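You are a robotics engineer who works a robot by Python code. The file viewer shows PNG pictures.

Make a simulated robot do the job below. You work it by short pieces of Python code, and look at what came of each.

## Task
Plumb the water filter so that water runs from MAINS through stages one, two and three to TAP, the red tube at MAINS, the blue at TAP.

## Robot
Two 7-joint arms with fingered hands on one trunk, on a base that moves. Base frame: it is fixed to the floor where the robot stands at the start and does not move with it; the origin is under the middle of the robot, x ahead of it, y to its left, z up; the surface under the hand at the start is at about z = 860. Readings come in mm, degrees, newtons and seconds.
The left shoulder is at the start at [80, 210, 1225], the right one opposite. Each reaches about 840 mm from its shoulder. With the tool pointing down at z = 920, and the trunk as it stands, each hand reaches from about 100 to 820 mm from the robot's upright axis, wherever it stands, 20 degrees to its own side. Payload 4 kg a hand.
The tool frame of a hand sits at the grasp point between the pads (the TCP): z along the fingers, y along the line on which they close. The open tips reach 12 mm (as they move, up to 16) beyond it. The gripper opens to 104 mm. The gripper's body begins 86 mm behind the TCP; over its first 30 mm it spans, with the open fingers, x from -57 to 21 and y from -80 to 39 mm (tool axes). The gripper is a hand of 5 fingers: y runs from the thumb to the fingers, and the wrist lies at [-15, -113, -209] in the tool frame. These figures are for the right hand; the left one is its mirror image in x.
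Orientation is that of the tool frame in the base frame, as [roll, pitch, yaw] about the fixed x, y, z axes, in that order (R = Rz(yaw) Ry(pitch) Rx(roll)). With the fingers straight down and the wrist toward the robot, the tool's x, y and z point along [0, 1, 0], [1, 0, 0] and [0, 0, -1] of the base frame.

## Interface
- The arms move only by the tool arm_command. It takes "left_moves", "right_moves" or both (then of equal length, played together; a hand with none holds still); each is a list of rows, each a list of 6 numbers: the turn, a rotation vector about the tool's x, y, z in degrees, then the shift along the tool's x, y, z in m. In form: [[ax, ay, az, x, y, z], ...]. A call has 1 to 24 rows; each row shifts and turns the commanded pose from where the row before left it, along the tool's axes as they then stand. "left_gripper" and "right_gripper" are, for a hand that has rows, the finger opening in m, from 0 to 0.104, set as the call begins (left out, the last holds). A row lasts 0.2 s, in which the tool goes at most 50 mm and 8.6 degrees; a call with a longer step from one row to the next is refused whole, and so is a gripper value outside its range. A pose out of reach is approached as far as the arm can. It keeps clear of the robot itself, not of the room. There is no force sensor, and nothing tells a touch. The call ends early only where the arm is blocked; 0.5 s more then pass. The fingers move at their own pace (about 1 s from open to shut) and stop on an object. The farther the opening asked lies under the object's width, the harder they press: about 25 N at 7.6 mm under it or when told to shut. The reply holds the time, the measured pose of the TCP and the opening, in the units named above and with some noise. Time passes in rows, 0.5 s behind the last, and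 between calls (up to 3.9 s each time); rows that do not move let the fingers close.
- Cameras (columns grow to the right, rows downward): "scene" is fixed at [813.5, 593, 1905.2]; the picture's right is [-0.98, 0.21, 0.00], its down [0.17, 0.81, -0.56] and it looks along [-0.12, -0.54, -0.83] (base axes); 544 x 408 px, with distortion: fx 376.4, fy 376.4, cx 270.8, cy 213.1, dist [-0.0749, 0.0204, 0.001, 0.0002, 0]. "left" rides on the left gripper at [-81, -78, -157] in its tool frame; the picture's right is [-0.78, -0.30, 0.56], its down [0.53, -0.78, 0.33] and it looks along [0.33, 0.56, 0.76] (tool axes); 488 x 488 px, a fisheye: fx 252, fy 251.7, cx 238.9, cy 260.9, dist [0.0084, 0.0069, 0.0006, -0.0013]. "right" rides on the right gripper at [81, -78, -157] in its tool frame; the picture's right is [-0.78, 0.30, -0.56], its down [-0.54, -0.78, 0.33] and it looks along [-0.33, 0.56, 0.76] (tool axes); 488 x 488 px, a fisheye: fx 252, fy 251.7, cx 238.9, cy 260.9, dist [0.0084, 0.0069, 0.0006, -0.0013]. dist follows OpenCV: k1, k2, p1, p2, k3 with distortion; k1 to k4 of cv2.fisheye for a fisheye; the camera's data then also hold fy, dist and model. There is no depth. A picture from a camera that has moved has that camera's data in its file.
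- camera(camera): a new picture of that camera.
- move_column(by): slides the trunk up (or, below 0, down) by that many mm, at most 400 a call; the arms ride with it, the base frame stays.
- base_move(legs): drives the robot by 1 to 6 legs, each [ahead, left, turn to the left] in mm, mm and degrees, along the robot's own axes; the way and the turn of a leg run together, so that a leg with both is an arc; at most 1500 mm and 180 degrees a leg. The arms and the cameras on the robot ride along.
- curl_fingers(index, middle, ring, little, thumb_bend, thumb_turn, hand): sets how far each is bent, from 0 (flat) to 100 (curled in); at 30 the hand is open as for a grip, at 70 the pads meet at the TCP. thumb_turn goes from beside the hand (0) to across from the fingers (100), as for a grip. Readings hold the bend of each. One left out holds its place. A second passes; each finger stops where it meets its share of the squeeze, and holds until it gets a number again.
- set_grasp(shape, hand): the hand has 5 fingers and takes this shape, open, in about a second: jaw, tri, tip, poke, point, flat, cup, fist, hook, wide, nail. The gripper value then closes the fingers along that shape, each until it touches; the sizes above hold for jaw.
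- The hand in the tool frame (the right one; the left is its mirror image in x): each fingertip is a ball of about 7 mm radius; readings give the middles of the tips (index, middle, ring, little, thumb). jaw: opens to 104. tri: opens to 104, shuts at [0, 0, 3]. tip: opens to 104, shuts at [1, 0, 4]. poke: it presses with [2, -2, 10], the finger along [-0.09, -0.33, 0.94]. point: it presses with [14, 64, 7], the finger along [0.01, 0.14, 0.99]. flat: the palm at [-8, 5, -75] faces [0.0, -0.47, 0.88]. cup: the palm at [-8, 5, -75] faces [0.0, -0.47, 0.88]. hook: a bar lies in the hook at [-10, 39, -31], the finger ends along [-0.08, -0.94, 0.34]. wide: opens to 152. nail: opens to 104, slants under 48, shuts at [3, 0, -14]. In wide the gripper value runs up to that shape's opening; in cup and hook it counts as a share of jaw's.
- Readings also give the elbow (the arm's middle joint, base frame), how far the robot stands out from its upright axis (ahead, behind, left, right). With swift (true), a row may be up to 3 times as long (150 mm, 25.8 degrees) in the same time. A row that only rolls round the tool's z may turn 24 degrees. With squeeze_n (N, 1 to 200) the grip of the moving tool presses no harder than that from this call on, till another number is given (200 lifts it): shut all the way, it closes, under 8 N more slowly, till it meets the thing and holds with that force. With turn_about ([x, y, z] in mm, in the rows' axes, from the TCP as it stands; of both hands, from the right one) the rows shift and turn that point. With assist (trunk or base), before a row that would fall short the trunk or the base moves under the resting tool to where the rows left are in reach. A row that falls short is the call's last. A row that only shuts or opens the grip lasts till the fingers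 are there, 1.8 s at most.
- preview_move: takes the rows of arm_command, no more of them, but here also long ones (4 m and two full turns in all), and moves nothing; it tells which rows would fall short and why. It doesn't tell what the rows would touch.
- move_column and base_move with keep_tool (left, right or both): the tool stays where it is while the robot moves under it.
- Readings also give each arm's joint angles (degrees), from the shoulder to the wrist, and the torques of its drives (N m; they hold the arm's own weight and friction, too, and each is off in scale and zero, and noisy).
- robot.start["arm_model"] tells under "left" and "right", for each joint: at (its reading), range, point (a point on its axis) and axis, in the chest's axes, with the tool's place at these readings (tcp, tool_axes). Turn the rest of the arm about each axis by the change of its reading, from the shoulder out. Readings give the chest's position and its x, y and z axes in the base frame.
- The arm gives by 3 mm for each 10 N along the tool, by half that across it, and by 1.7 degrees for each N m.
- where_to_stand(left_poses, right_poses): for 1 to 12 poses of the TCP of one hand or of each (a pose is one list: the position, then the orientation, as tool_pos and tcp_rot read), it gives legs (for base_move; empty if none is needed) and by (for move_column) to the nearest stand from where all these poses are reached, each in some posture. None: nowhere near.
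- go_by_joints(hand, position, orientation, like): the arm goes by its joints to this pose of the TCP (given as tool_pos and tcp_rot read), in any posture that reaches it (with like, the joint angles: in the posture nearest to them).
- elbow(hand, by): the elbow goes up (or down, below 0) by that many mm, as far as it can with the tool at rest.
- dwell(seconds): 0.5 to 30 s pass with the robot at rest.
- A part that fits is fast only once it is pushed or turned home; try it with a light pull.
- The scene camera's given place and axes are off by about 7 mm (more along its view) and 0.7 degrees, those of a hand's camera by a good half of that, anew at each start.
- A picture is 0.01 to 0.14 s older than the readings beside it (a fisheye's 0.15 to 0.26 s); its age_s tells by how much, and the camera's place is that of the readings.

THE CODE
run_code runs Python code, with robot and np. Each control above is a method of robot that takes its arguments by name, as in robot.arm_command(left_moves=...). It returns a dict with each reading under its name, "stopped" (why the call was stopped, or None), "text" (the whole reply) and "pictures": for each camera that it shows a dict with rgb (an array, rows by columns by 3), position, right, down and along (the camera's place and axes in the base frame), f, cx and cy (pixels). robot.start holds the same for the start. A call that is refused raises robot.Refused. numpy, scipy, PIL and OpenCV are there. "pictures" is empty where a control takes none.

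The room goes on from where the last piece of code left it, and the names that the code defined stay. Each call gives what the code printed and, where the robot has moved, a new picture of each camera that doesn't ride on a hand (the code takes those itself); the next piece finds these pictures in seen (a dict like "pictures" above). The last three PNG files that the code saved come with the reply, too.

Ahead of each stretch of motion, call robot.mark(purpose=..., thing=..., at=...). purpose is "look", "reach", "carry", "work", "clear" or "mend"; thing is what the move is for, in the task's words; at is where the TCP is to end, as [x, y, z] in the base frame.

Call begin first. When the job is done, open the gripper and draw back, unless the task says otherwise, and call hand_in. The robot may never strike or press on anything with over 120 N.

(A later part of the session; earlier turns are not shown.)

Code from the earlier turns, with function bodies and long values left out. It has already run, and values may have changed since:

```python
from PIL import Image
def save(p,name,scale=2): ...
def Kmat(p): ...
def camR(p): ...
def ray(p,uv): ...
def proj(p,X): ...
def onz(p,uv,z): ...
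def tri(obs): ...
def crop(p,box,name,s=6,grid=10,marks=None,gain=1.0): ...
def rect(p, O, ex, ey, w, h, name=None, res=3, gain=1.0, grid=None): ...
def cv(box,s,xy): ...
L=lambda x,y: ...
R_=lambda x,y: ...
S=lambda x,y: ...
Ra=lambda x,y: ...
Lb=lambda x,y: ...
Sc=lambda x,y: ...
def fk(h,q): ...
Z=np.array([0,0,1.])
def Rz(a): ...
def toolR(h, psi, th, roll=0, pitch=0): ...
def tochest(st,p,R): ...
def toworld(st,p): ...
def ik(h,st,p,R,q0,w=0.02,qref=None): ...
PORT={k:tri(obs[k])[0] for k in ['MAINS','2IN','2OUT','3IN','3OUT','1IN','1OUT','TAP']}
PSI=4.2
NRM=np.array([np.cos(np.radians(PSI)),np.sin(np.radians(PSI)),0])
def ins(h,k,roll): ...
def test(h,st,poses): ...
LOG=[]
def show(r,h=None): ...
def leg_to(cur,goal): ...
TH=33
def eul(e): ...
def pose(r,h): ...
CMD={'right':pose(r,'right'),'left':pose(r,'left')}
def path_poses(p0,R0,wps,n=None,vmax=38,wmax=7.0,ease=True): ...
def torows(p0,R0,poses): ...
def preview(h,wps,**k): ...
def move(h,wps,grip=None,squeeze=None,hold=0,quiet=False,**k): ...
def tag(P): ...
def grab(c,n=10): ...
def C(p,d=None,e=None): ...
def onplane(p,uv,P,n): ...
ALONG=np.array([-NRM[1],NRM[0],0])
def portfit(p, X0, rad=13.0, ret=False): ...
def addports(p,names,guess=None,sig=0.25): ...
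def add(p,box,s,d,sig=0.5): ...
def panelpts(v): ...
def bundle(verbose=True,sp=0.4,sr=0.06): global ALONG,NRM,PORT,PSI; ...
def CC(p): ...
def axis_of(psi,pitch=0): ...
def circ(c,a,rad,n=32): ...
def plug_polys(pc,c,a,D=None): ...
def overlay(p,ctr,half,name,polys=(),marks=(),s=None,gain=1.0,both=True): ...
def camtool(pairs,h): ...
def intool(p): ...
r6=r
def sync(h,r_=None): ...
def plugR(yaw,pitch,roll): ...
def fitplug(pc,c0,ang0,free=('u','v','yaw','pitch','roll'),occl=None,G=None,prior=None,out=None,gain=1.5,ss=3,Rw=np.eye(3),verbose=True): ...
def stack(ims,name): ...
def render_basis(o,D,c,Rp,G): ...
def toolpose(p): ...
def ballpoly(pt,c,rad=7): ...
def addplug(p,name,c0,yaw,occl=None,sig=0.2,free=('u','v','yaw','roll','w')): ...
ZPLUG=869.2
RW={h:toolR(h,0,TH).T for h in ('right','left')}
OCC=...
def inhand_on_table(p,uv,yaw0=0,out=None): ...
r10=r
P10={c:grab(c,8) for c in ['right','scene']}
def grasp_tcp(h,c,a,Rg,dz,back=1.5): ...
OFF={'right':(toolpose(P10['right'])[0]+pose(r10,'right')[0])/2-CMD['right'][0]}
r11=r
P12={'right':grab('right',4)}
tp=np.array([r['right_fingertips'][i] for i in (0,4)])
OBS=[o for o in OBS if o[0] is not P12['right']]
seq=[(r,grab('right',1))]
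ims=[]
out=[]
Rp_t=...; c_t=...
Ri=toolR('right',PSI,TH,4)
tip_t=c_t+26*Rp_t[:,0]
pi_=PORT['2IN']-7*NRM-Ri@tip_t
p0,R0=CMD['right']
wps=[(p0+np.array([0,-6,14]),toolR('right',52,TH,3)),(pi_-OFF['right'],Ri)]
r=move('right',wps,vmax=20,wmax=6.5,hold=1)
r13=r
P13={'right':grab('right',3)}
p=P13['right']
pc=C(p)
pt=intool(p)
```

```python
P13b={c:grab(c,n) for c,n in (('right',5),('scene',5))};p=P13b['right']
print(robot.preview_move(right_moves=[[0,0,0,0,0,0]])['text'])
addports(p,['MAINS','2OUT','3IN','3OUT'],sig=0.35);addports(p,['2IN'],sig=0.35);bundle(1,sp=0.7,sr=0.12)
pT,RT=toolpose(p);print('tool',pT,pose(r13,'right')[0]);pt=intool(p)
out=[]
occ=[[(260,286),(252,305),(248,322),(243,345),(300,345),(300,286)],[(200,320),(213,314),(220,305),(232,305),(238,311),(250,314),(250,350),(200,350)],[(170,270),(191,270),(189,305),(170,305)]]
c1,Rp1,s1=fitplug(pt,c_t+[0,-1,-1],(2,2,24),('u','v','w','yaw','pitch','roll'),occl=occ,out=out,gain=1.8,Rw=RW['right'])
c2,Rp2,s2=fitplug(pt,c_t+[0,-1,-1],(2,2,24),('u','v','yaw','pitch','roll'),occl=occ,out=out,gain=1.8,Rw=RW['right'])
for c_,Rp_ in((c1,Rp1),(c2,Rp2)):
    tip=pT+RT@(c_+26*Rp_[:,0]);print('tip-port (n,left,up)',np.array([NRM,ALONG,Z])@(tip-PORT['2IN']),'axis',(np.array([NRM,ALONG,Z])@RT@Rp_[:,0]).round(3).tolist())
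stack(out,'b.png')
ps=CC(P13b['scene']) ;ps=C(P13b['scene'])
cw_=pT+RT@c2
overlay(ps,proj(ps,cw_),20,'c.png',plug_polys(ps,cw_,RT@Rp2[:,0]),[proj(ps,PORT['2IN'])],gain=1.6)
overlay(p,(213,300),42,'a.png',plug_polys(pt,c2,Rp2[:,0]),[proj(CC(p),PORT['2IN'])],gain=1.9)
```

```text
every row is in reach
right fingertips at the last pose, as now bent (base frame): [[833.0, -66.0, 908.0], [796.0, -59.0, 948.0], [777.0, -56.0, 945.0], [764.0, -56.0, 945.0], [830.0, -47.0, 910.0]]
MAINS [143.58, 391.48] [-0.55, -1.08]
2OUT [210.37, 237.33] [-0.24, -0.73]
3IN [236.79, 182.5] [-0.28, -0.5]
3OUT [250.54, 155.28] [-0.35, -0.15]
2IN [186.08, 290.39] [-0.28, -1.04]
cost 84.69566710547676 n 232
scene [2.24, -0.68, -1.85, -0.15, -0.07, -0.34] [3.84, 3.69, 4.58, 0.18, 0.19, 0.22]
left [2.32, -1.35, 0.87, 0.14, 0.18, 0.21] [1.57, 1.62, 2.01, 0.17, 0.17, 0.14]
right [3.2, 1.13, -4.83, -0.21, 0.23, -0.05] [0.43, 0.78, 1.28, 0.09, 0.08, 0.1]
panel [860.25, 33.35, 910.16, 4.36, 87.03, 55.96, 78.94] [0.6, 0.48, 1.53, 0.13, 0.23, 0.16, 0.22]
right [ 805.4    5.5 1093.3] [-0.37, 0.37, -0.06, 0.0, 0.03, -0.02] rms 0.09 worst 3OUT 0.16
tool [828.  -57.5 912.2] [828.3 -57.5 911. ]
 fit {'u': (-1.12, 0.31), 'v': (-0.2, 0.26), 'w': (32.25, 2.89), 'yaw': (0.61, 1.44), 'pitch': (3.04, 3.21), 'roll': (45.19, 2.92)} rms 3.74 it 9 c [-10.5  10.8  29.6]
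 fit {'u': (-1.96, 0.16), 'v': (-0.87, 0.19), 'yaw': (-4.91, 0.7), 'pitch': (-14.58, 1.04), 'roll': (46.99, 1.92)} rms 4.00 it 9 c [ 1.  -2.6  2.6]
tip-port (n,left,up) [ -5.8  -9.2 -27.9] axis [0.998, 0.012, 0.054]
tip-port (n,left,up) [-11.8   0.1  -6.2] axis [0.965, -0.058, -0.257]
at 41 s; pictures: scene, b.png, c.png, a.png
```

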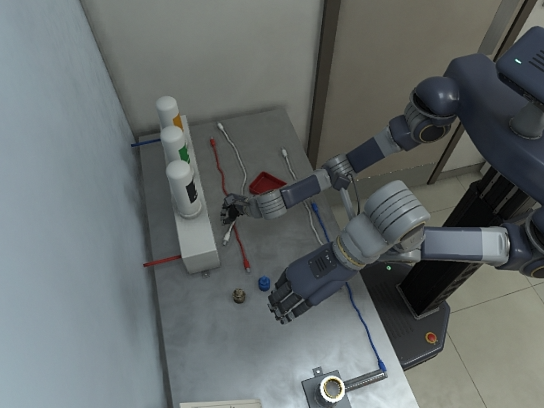

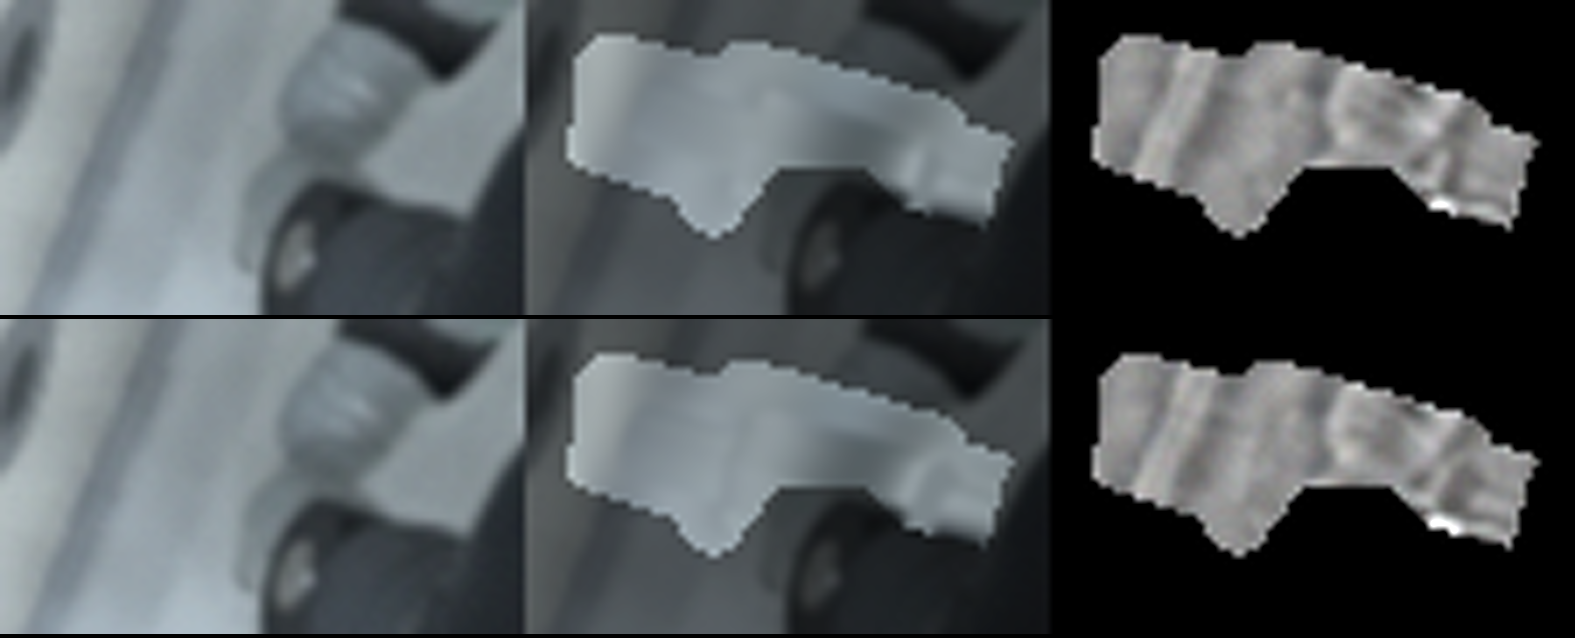

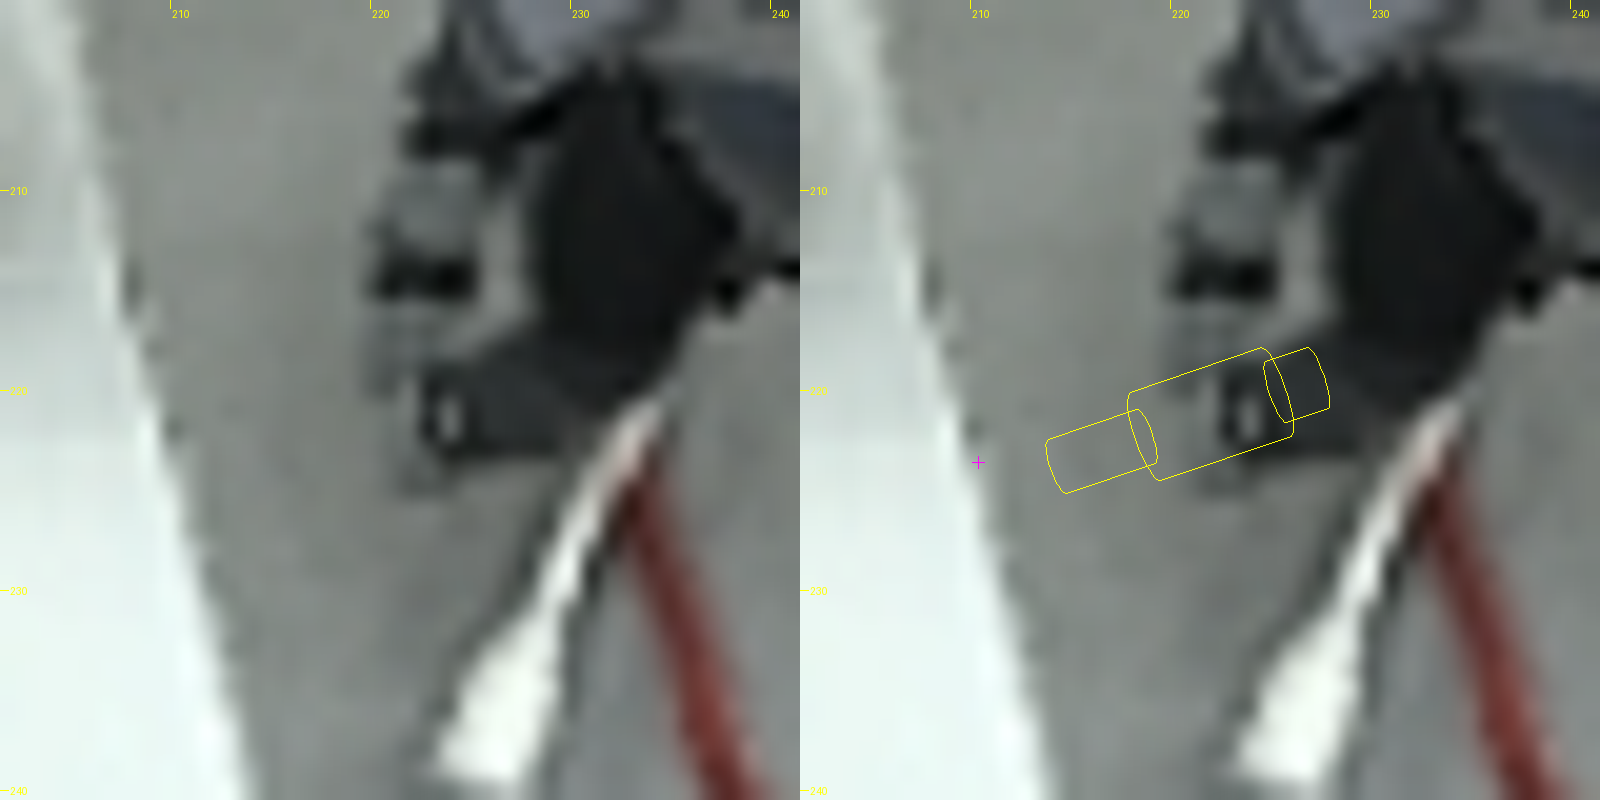

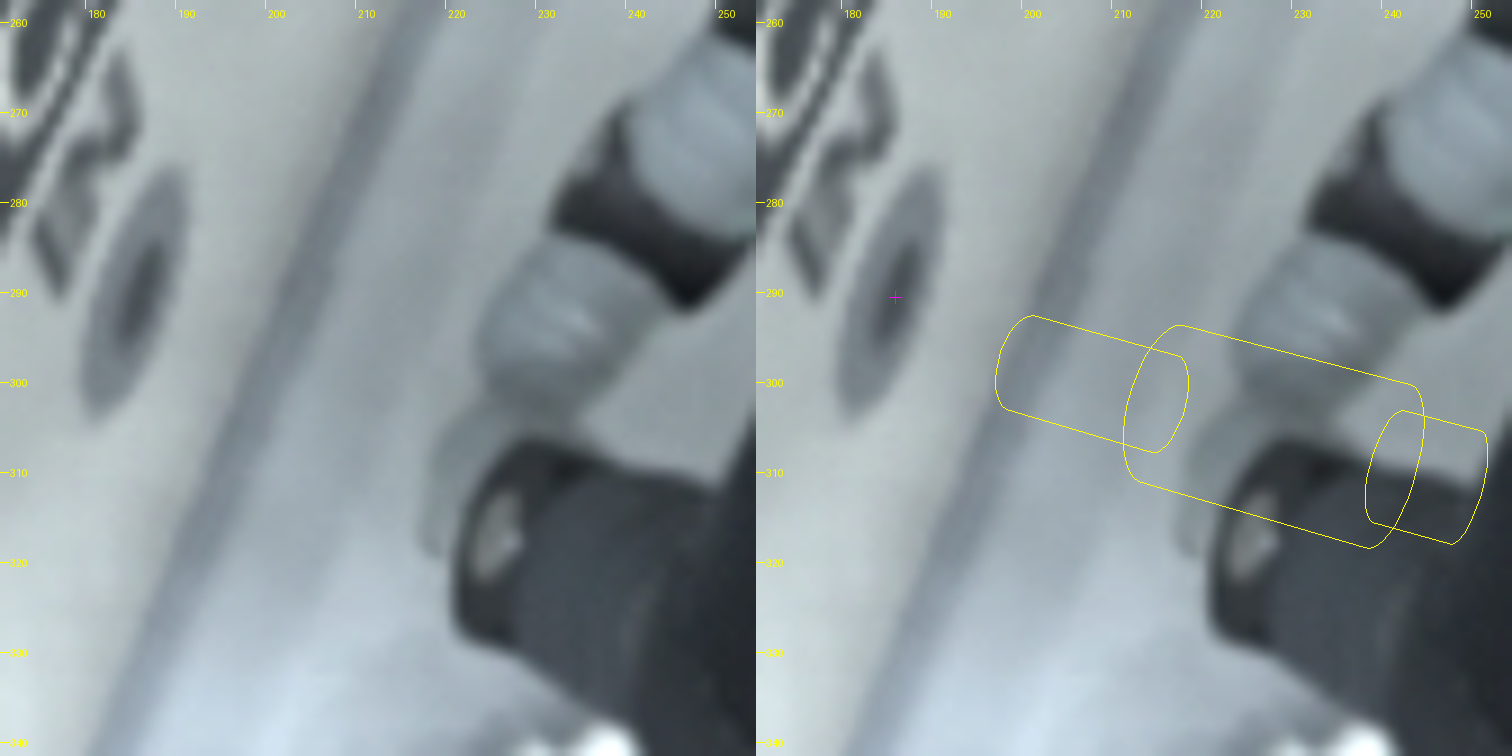

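```python
p=P13['right'];pt=intool(p);out=[]
occ=[[(260,286),(252,305),(248,322),(243,345),(300,345),(300,286)],[(200,320),(213,314),(220,305),(232,305),(238,311),(250,314),(250,350),(200,350)],[(170,270),(190,270),(188,305),(170,305)]]
for fr in (('u','v','w','yaw','pitch','roll'),('u','v','yaw','pitch','roll')):
    fitplug(pt,c_t+[0,-.8,0],(2,0,24),fr,occl=occ,out=out,gain=1.6,Rw=RW['right'])
fitplug(intool(seq[-1][1]),c_t,(0,0,24),('u','v','w','yaw','pitch','roll'),occl=OCC['right'],out=out,gain=1.2,Rw=RW['right'])
stack(out,'b.png')
ims=[]
for p,g in ((seq[-1][1],1.25),(P13['right'],1.7),(P13b['right'],1.7),(P10['right'],1.7)):
    overlay(p,(240,295),45,'t.png',s=8,gain=g,both=False);ims.append(np.array(Image.open('t.png')))
Image.fromarray(np.vstack([np.hstack(ims[:2]),np.hstack(ims[2:])])).save('a.png')
save(P13['right'],'c.png')
print(r13['right_fingertips'],r13['right_bend'],seq[-1][0]['right_fingertips'])
```

```text
fit {'u': (0.56, 0.16), 'v': (-0.11, 0.1), 'w': (-0.99, 1.17), 'yaw': (7.52, 0.55), 'pitch': (12.06, 0.93), 'roll': (22.7, 1.01)} rms 3.08 it 9 c [ 3.8 -2.3  3.7]
 fit {'u': (0.55, 0.11), 'v': (-0.12, 0.09), 'yaw': (7.43, 0.48), 'pitch': (11.82, 0.87), 'roll': (22.98, 0.91)} rms 3.07 it 9 c [ 3.4 -1.9  4.5]
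 fit {'u': (0.06, 0.05), 'v': (0.13, 0.06), 'w': (1.09, 0.47), 'yaw': (0.44, 0.23), 'pitch': (2.07, 0.41), 'roll': (22.46, 0.64)} rms 3.25 it 9 c [ 2.6 -0.4  5.1]
[[1.1, 11.6, 2.3], [-7.8, -2.3, -58.6], [-25.2, -3.6, -64.8], [-37.2, -4.4, -71.2], [0.5, -12.2, 1.3]] [67.0, 100.0, 100.0, 100.0, 64.0, 100.0] [[0.7, 13.0, 3.9], [-7.8, -2.3, -58.6], [-25.2, -3.6, -64.8], [-37.2, -4.4, -71.2], [0.3, -14.4, 2.6]]
at 41 s; pictures: t.png, a.png, c.png
```

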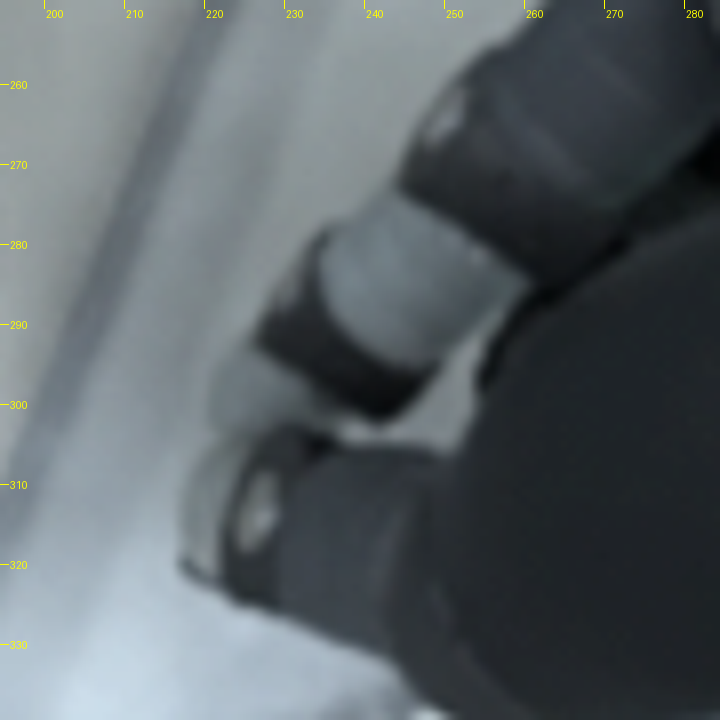

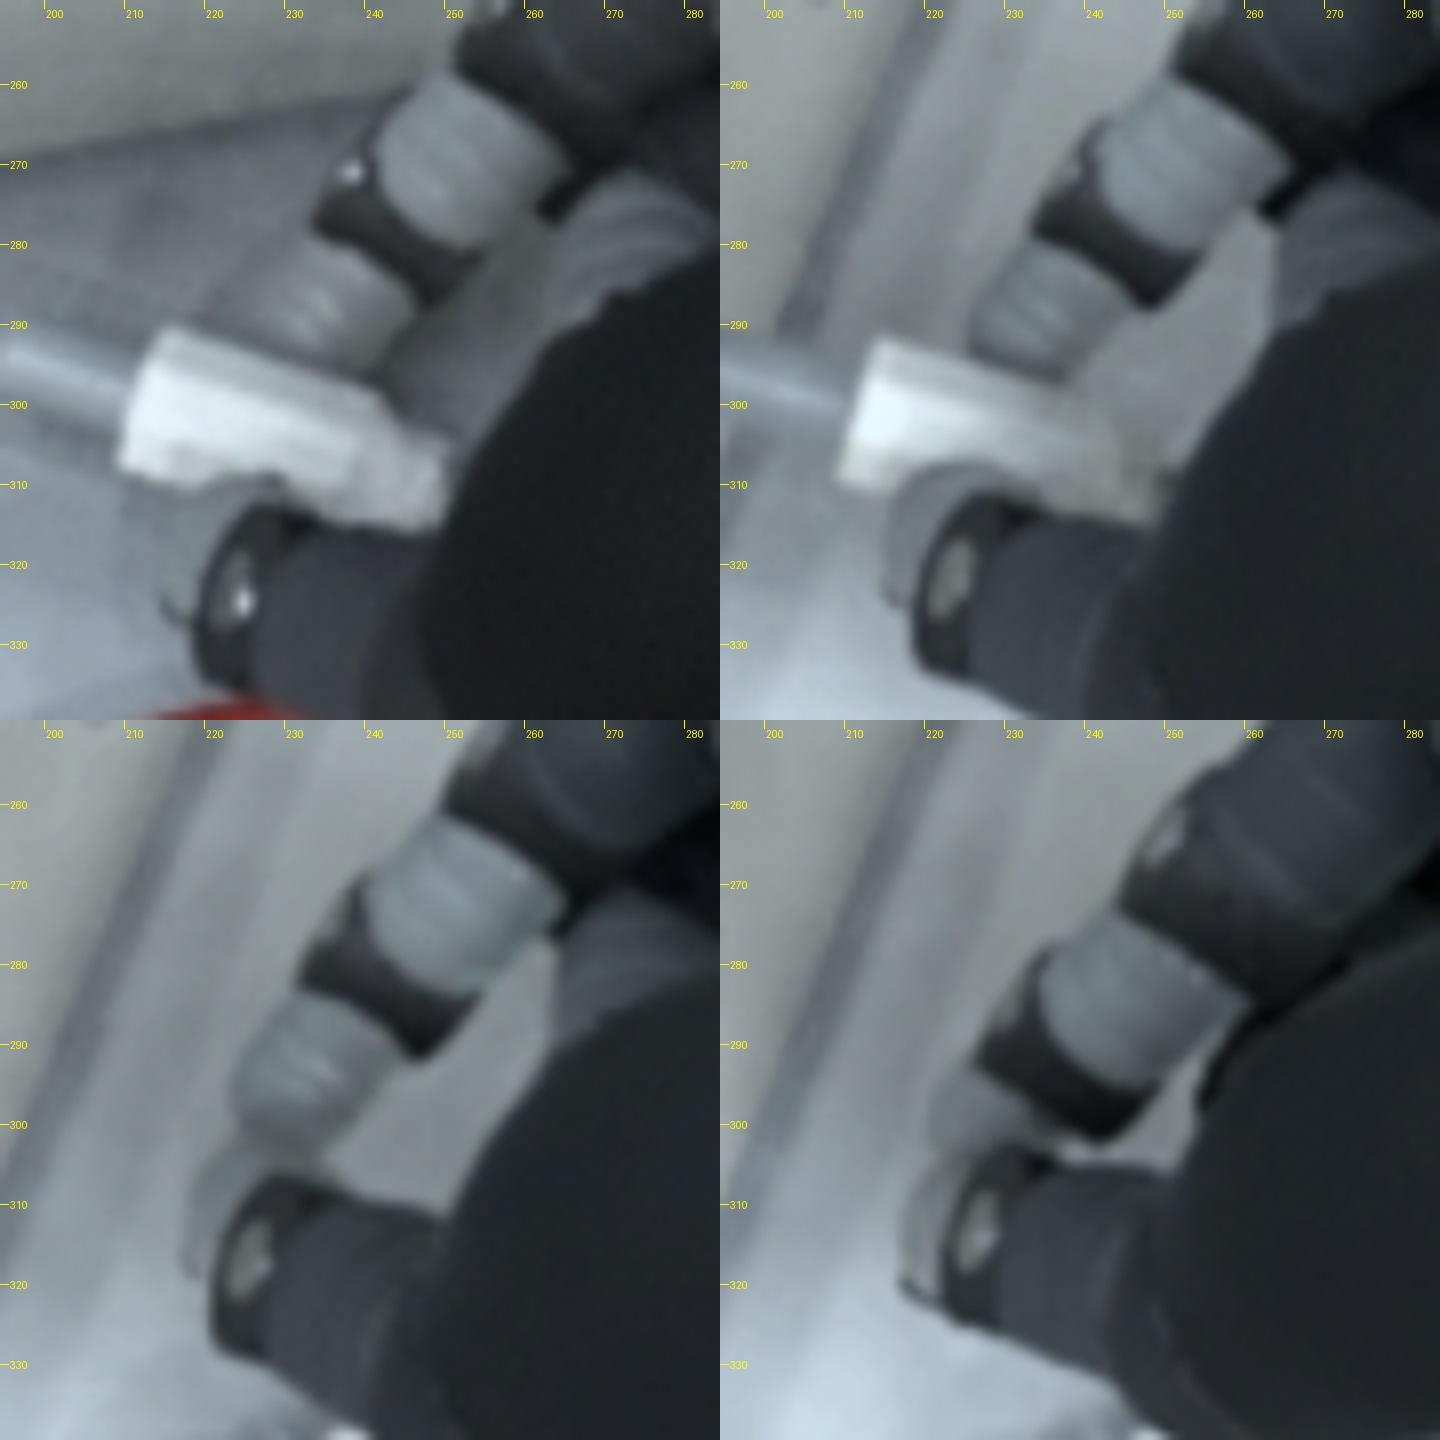

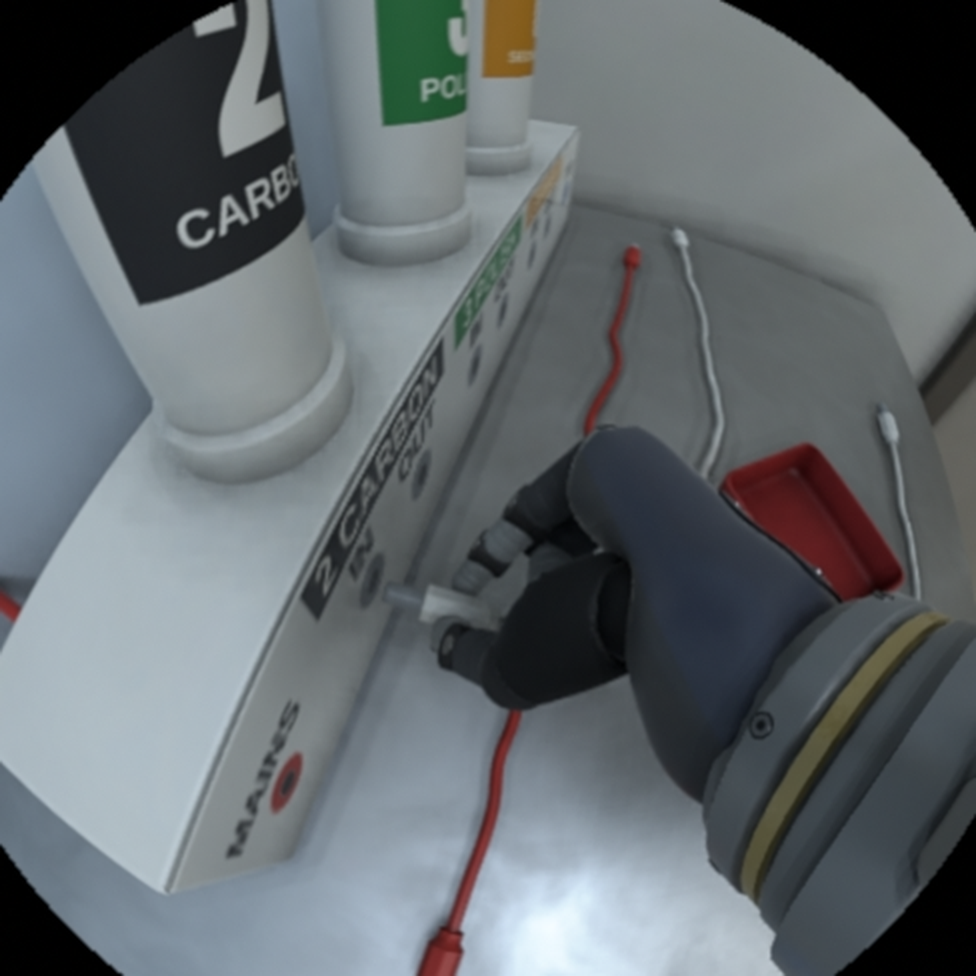

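```python
for nm,r_ in (('held25',r6),('empty',r10),('held13',r13),('lifted',seq[-1][0]),('lifted0',seq[0][0]),('pre',r11)):
    print(nm,r_['right_joint angles'],r_['right_joint torques'])
print([ (x['t'],x['left_joint torques'][4:]) for x in LOG[-8:]])
P14={c:grab(c,8) for c in ['right','scene']}
save(P14['right'],'a.png')
ps=C(P14['scene'])
Image.fromarray(rect(ps,[950,300,866],[0,-1,0],[-1,0,0],900,500,res=1.8,gain=1.3)).save('b.png')
```

```text
held25 [22.2, 44.2, -39.9, 70.5, -9.9, -89.3, 121.2] [-0.31, 12.55, 1.12, 5.11, -0.87, 0.23, -0.09]
empty [22.4, 45.1, -41.3, 69.6, -10.0, -88.8, 120.4] [0.31, 11.91, 1.95, 5.53, -0.77, 0.4, -0.19]
held13 [20.3, 44.4, -40.7, 68.9, -14.9, -89.7, 120.9] [-0.3, 12.96, 1.55, 4.83, -0.98, 0.23, -0.06]
lifted [44.7, 38.3, -50.2, 75.9, 26.1, -55.3, 53.5] [-0.43, 10.78, 2.37, 5.53, -0.13, 0.95, -0.13]
lifted0 [44.7, 38.3, -50.3, 75.9, 26.1, -55.3, 53.5] [-0.06, 11.33, 2.66, 5.96, -0.07, 0.79, -0.16]
pre [44.2, 37.2, -49.3, 75.2, 25.2, -54.3, 53.1] [-0.79, 10.74, 2.21, 5.35, -0.08, 0.86, -0.18]
[(29.7, [0.3, 1.34, 0.1]), (30.4, [0.2, 1.54, 0.08]), (32.3, [0.2, 1.3, 0.08]), (33.4, [0.24, 1.4, 0.09]), (34.2, [0.22, 1.33, 0.12]), (35.0, [0.2, 1.36, 0.13]), (35.8, [0.16, 1.39, 0.05]), (38.4, [0.16, 1.34, 0.08])]
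at 41 s; pictures: a.png, b.png
```

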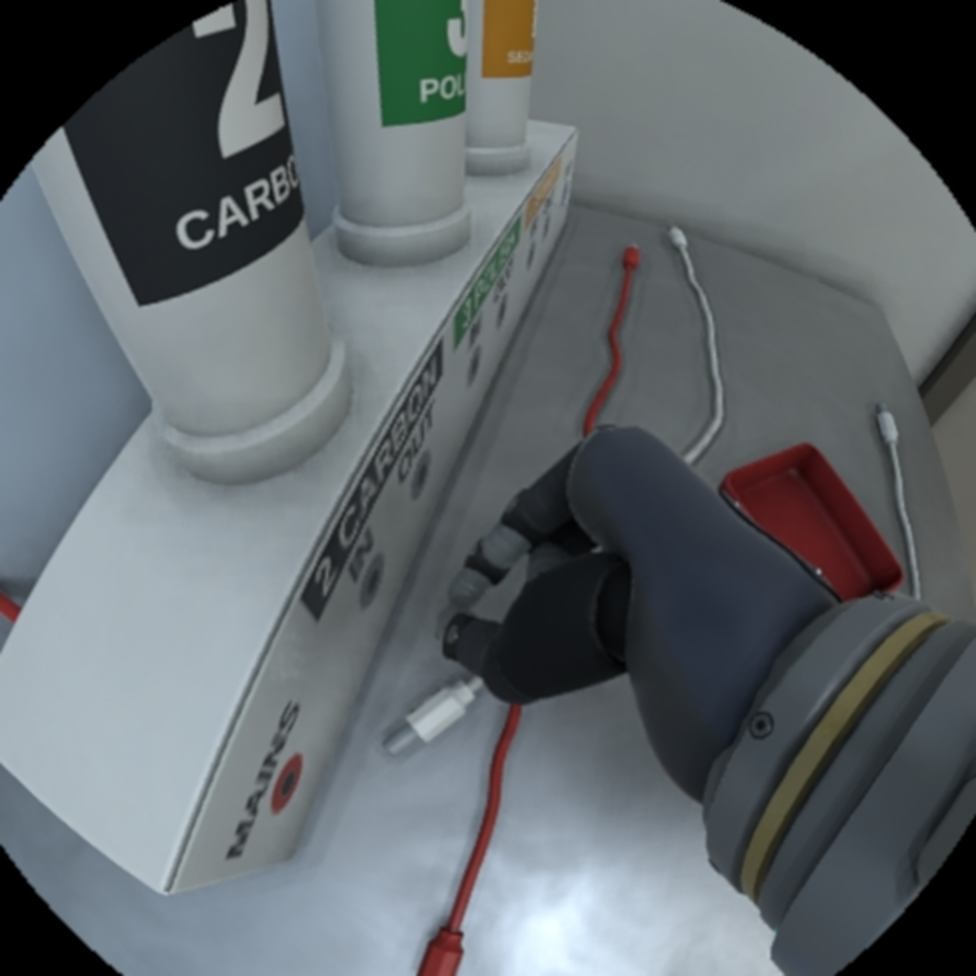

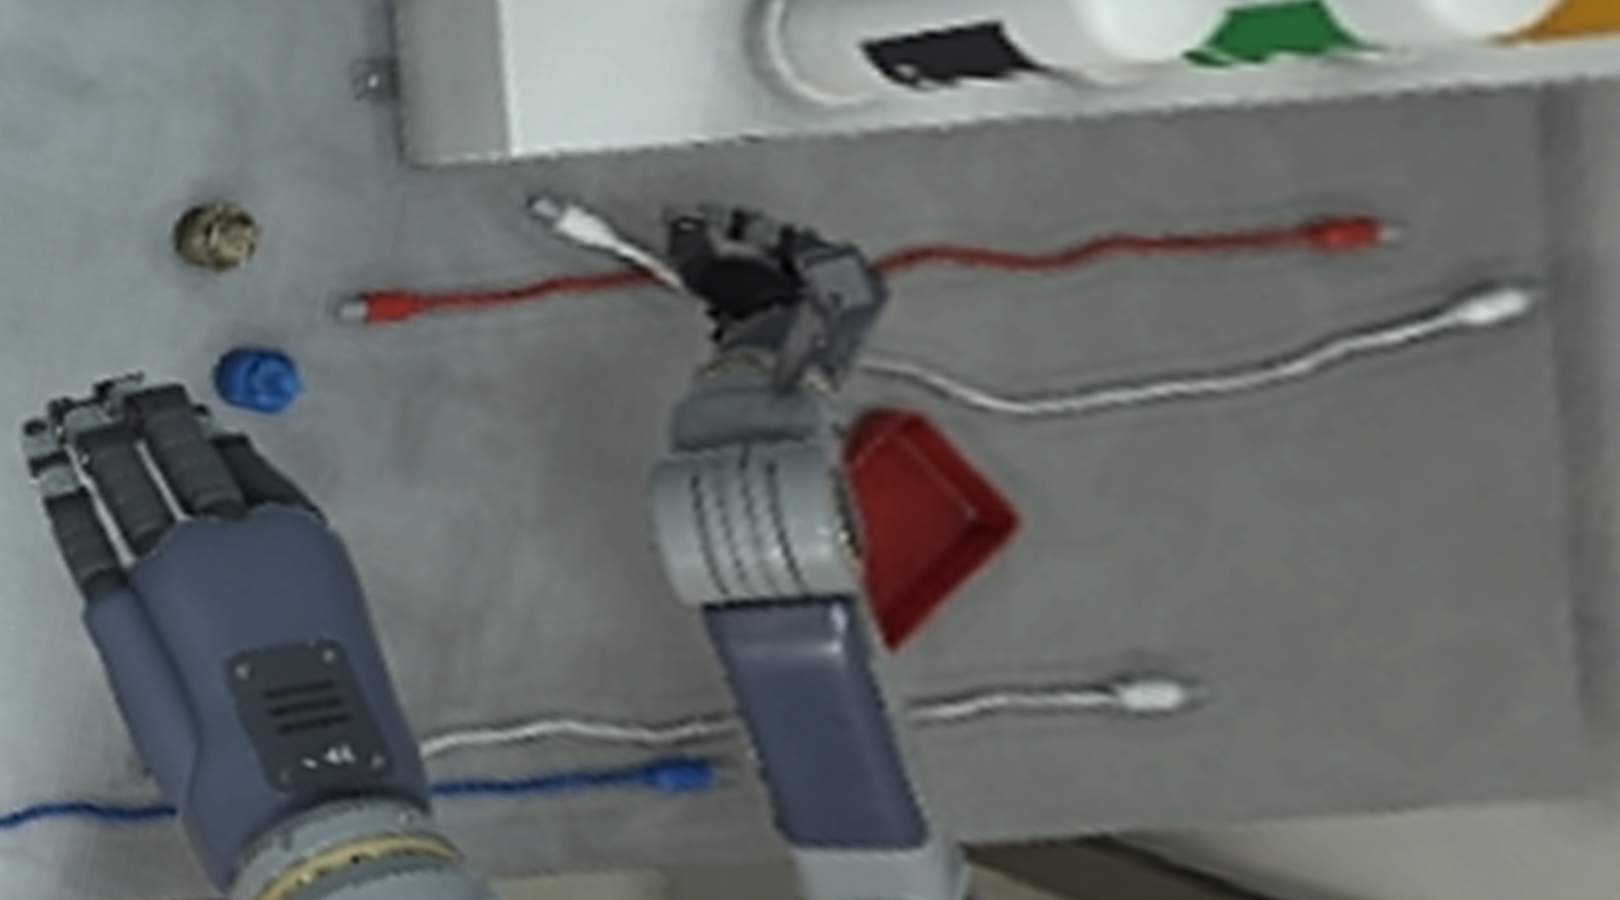

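```python
out=[];pc=CC(P13b['right']);pc=dict(pc);pc['rgb']=P14['right']['rgb']
cw,Rp,s=fitplug(pc,onz(pc,(218,358),ZPLUG),(60,0,24),('u','v','yaw','roll'),occl=[[(240,325),(240,340),(250,352),(280,352),(280,320)]],out=out,gain=1.1)
psi=s['yaw'];stack(out,'c.png')
robot.mark(purpose='mend',thing='white tube end that slipped',at=cw.tolist())
r=move('right',[(cw+np.array([-22,-8,55]),toolR('right',psi-10,25,0))],grip=50,vmax=20)
r=robot.set_grasp(shape='nail',hand='right');LOG.append(r);show(r,'right')
```

```text
fit {'u': (0.36, 0.04), 'v': (0.92, 0.04), 'yaw': (62.43, 0.12), 'roll': (30.58, 0.42)} rms 3.03 it 9 c [826.3 -18.7 869.3]
t 43.2 pos [806.5 -27.3 925.8] err [ 2.2 -0.6  1.5] roterr [0.03, 0.2, 0.45] open 47.6
 tips [0.4, 31.3, 4.1] [0.4, -32.9, 3.0] q [38.4, 40.6, -48.7, 84.2, 8.8, -72.9, 69.4] elbow [406.1, -164.3, 986.6] chest [139.3, 132.0, 1225.4]
stopped None
t 44.1
right_tool_pos [805.6, -27.1, 924.7]
right_tcp_rot [-179.7, -24.9, 52.6]
right_opening 101.5
right_shape nail
right_bend [31.0, 93.0, 95.0, 96.0, 33.0, 97.0]
right_fingertips [[-0.4, 56.3, 3.1], [-8.3, -4.4, -47.3], [-24.6, -7.1, -55.5], [-36.2, -8.3, -61.9], [1.0, -58.6, 1.3]]
right_joint angles [38.5, 40.5, -48.7, 84.4, 8.7, -73.0, 69.5]
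right_joint torques [-0.5, 11.21, 2.13, 5.09, -0.5, 0.73, -0.13]
right_elbow [404.5, -163.0, 988.1]
trunk travel left (down, up) [-600.0, 240.0]
robot x, y, heading [136.1, 131.5, 9.8]
stands out [685.0, 270.0, 295.0, 405.0]
chest position [139.3, 132.0, 1225.4]
at 44 s; pictures: scene, c.png
```

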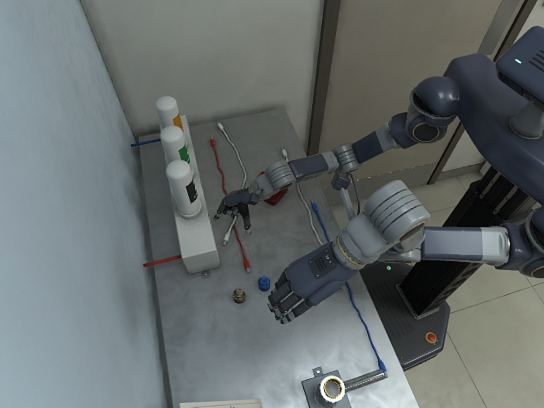

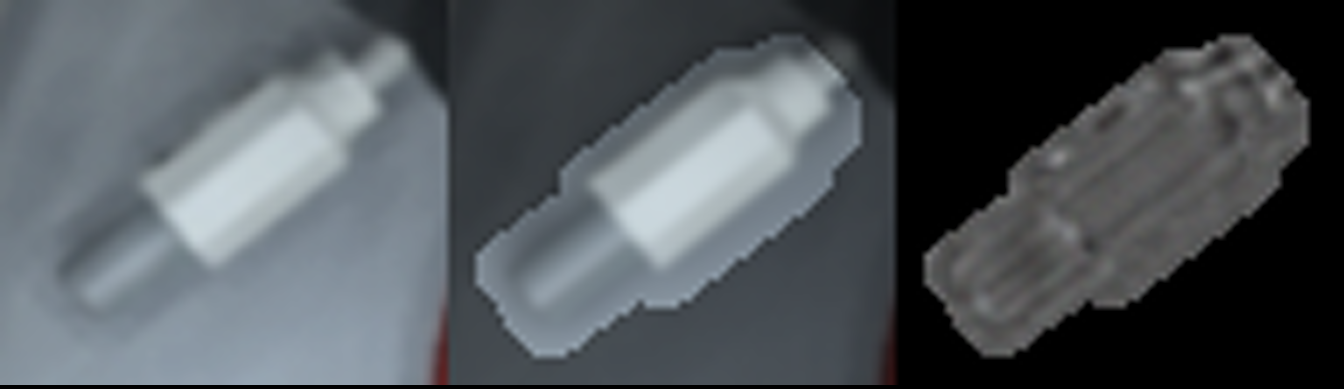

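```python
r=move('right',[(cw+np.array([-10,-8,32]),toolR('right',psi,22,0))],grip=24,n=6,hold=1);r15=r
print(r['right_fingertips'],r['right_bend'])
P15={c:grab(c,8) for c in ['right','scene','left']};p=P15['right'];pt=intool(p)
overlay(p,(250,295),60,'a.png',[ballpoly(pt,np.array(t)) for t in r['right_fingertips']],gain=1.5)
crop(P15['scene'],(205,180,275,255),'b.png',14,gain=1.6)
crop(P15['left'],(420,160,488,300),'c.png',9,gain=1.6)
```

```text
t 46.0 pos [817.1 -27.  900.8] err [ 0.8 -0.3 -0.5] roterr [-0.09, 0.05, 0.17] open 25.6
 tips [2.4, 19.2, -14.0] [1.7, -22.2, -14.9] q [39.1, 42.3, -49.6, 77.5, 15.9, -66.3, 57.4] elbow [412.5, -168.7, 996.2] chest [139.3, 132.0, 1225.4]
[[2.4, 19.2, -14.0], [-9.4, -4.3, -48.1], [-24.6, -7.1, -55.5], [-36.2, -8.3, -61.9], [1.7, -22.2, -14.9]] [72.0, 93.0, 95.0, 96.0, 50.0, 100.0]
at 46 s; pictures: scene, a.png, b.png, c.png
```

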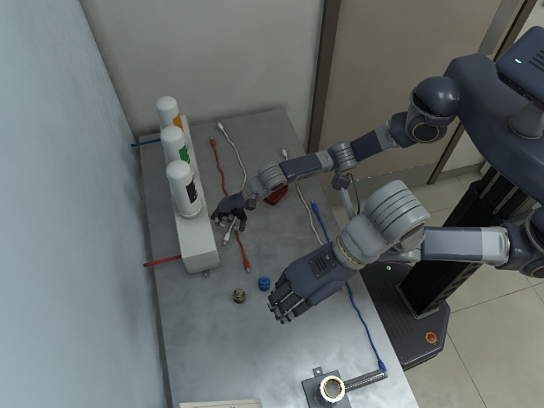

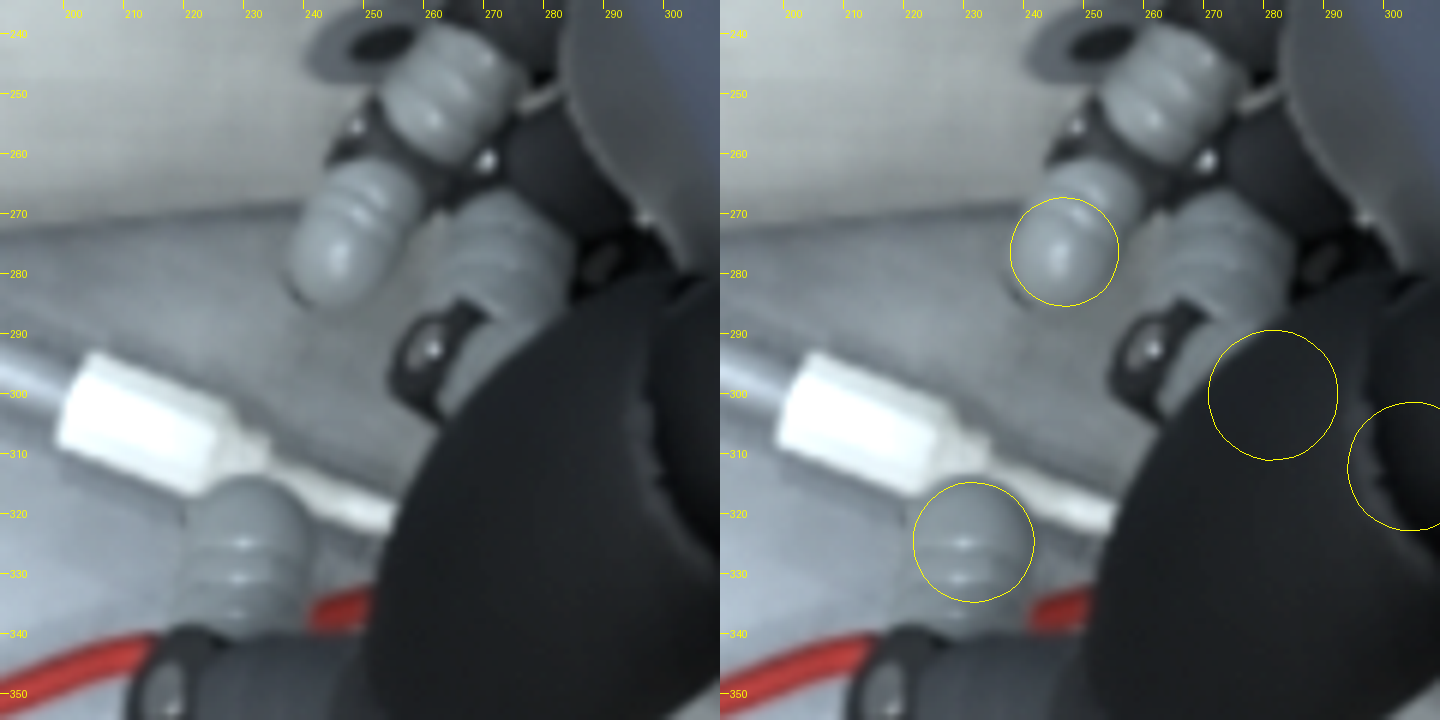

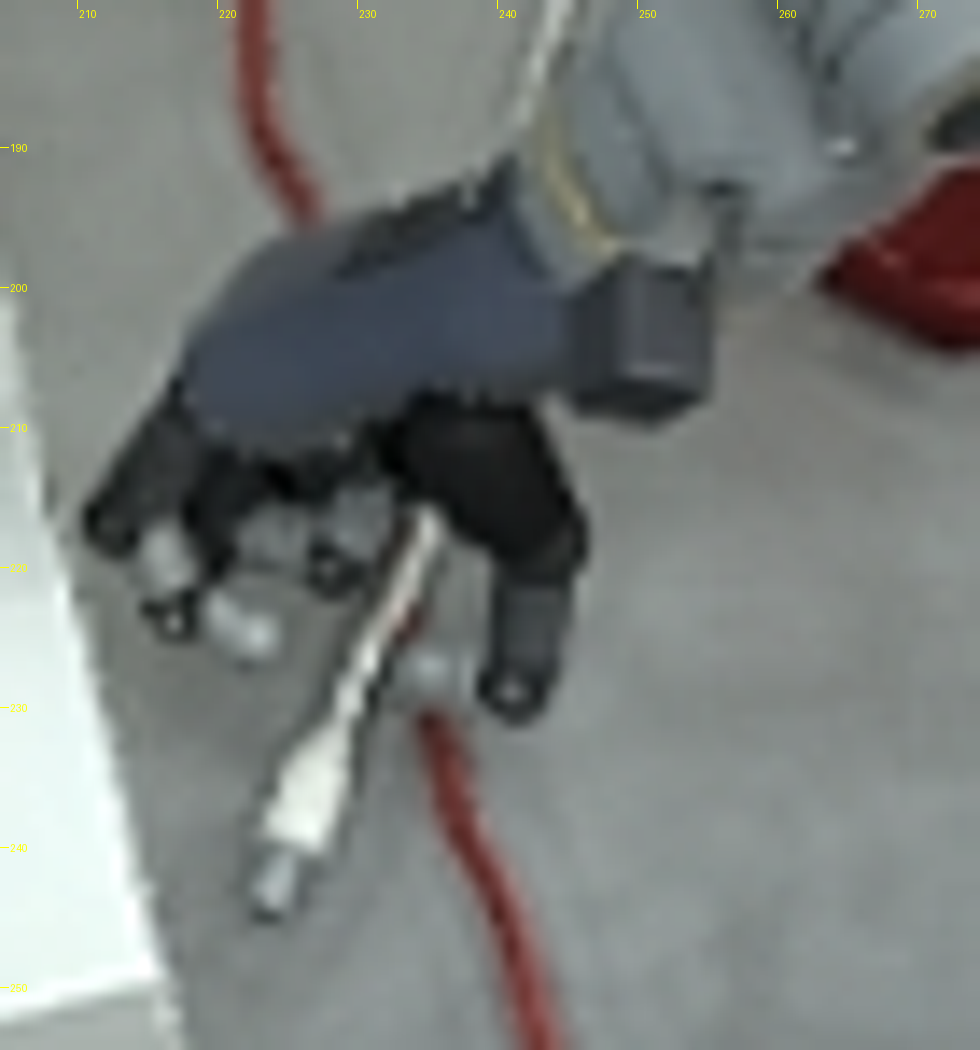

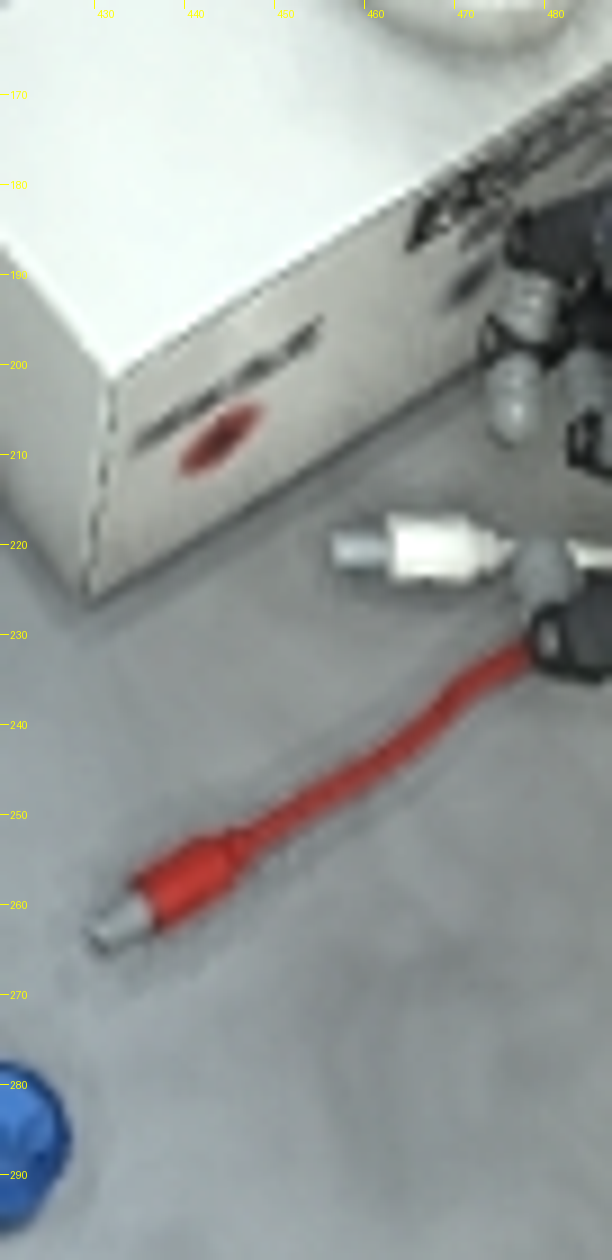

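```python
pt=intool(P15['right'])
def atx(uv,x): d=ray(pt,uv);return pt['position']+d*(x-pt['position'][0])/d[0]
for nm,uv,x in (('mid DIP',(260,294),-2.5),('mid PIP',(270.5,261),-2),('thumb IP',(216.5,350),9.5),('idx DIP',(248.5,256),10),('ring DIP?',(289,278),-19)):
    print(nm,[atx(uv,x+e) for e in (-1.5,0,1.5)])
pT,RT=pose(r15,'right');ps=C(P15['scene'])
for nm,uv,sv in (('mid DIP',(260,294),(228,220.2)),('mid PIP',(270.5,261),(219.5,218)),('thumb IP',(216.5,350),(241,228.9)),('idx DIP',(248.5,256),(217,223.9)),('idx tip',(246,277),(222.5,224.7)),('th tip',(230.5,324),(235.2,227.5))):
    X,e=tri([(C(P15['right']),uv),(ps,sv)]);print(nm,RT.T@(X-pT),e)
save(P15['right'],'a.png')
```

```text
mid DIP [array([ -4. ,   2.7, -29.2]), array([ -2.5,   1.2, -31.6]), array([ -1. ,  -0.3, -34. ])]
mid PIP [array([ -3.5,  31.4, -31.1]), array([ -2. ,  29.4, -33.5]), array([ -0.5,  27.3, -35.8])]
thumb IP [array([  8. , -44.1, -18.4]), array([  9.5, -44.9, -21.4]), array([ 11. , -45.7, -24.5])]
idx DIP [array([  8.5,  34.2, -17. ]), array([ 10. ,  31.8, -20. ]), array([ 11.5,  29.4, -23.1])]
ring DIP? [array([-20.5,  24.4, -36.2]), array([-19. ,  22.8, -38.1]), array([-17.5,  21.2, -40. ])]
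mid DIP [ -1.4   0.1 -34.3] [[1.1, -0.9], [0.2, 0.2]]
mid PIP [ -1.9  28.4 -34.6] [[0.7, -0.4], [0.1, 0.2]]
thumb IP [ 10.6 -45.7 -23.6] [[-0.1, 0.2], [-0.0, -0.0]]
idx DIP [  9.1  32.2 -18.9] [[0.2, -0.1], [0.0, 0.1]]
idx tip [  4.4  15.9 -17.2] [[0.2, -0.2], [0.0, 0.1]]
th tip [  5.5 -25.1 -19.7] [[-0.5, 0.9], [-0.2, -0.1]]
at 46 s; pictures: a.png
```

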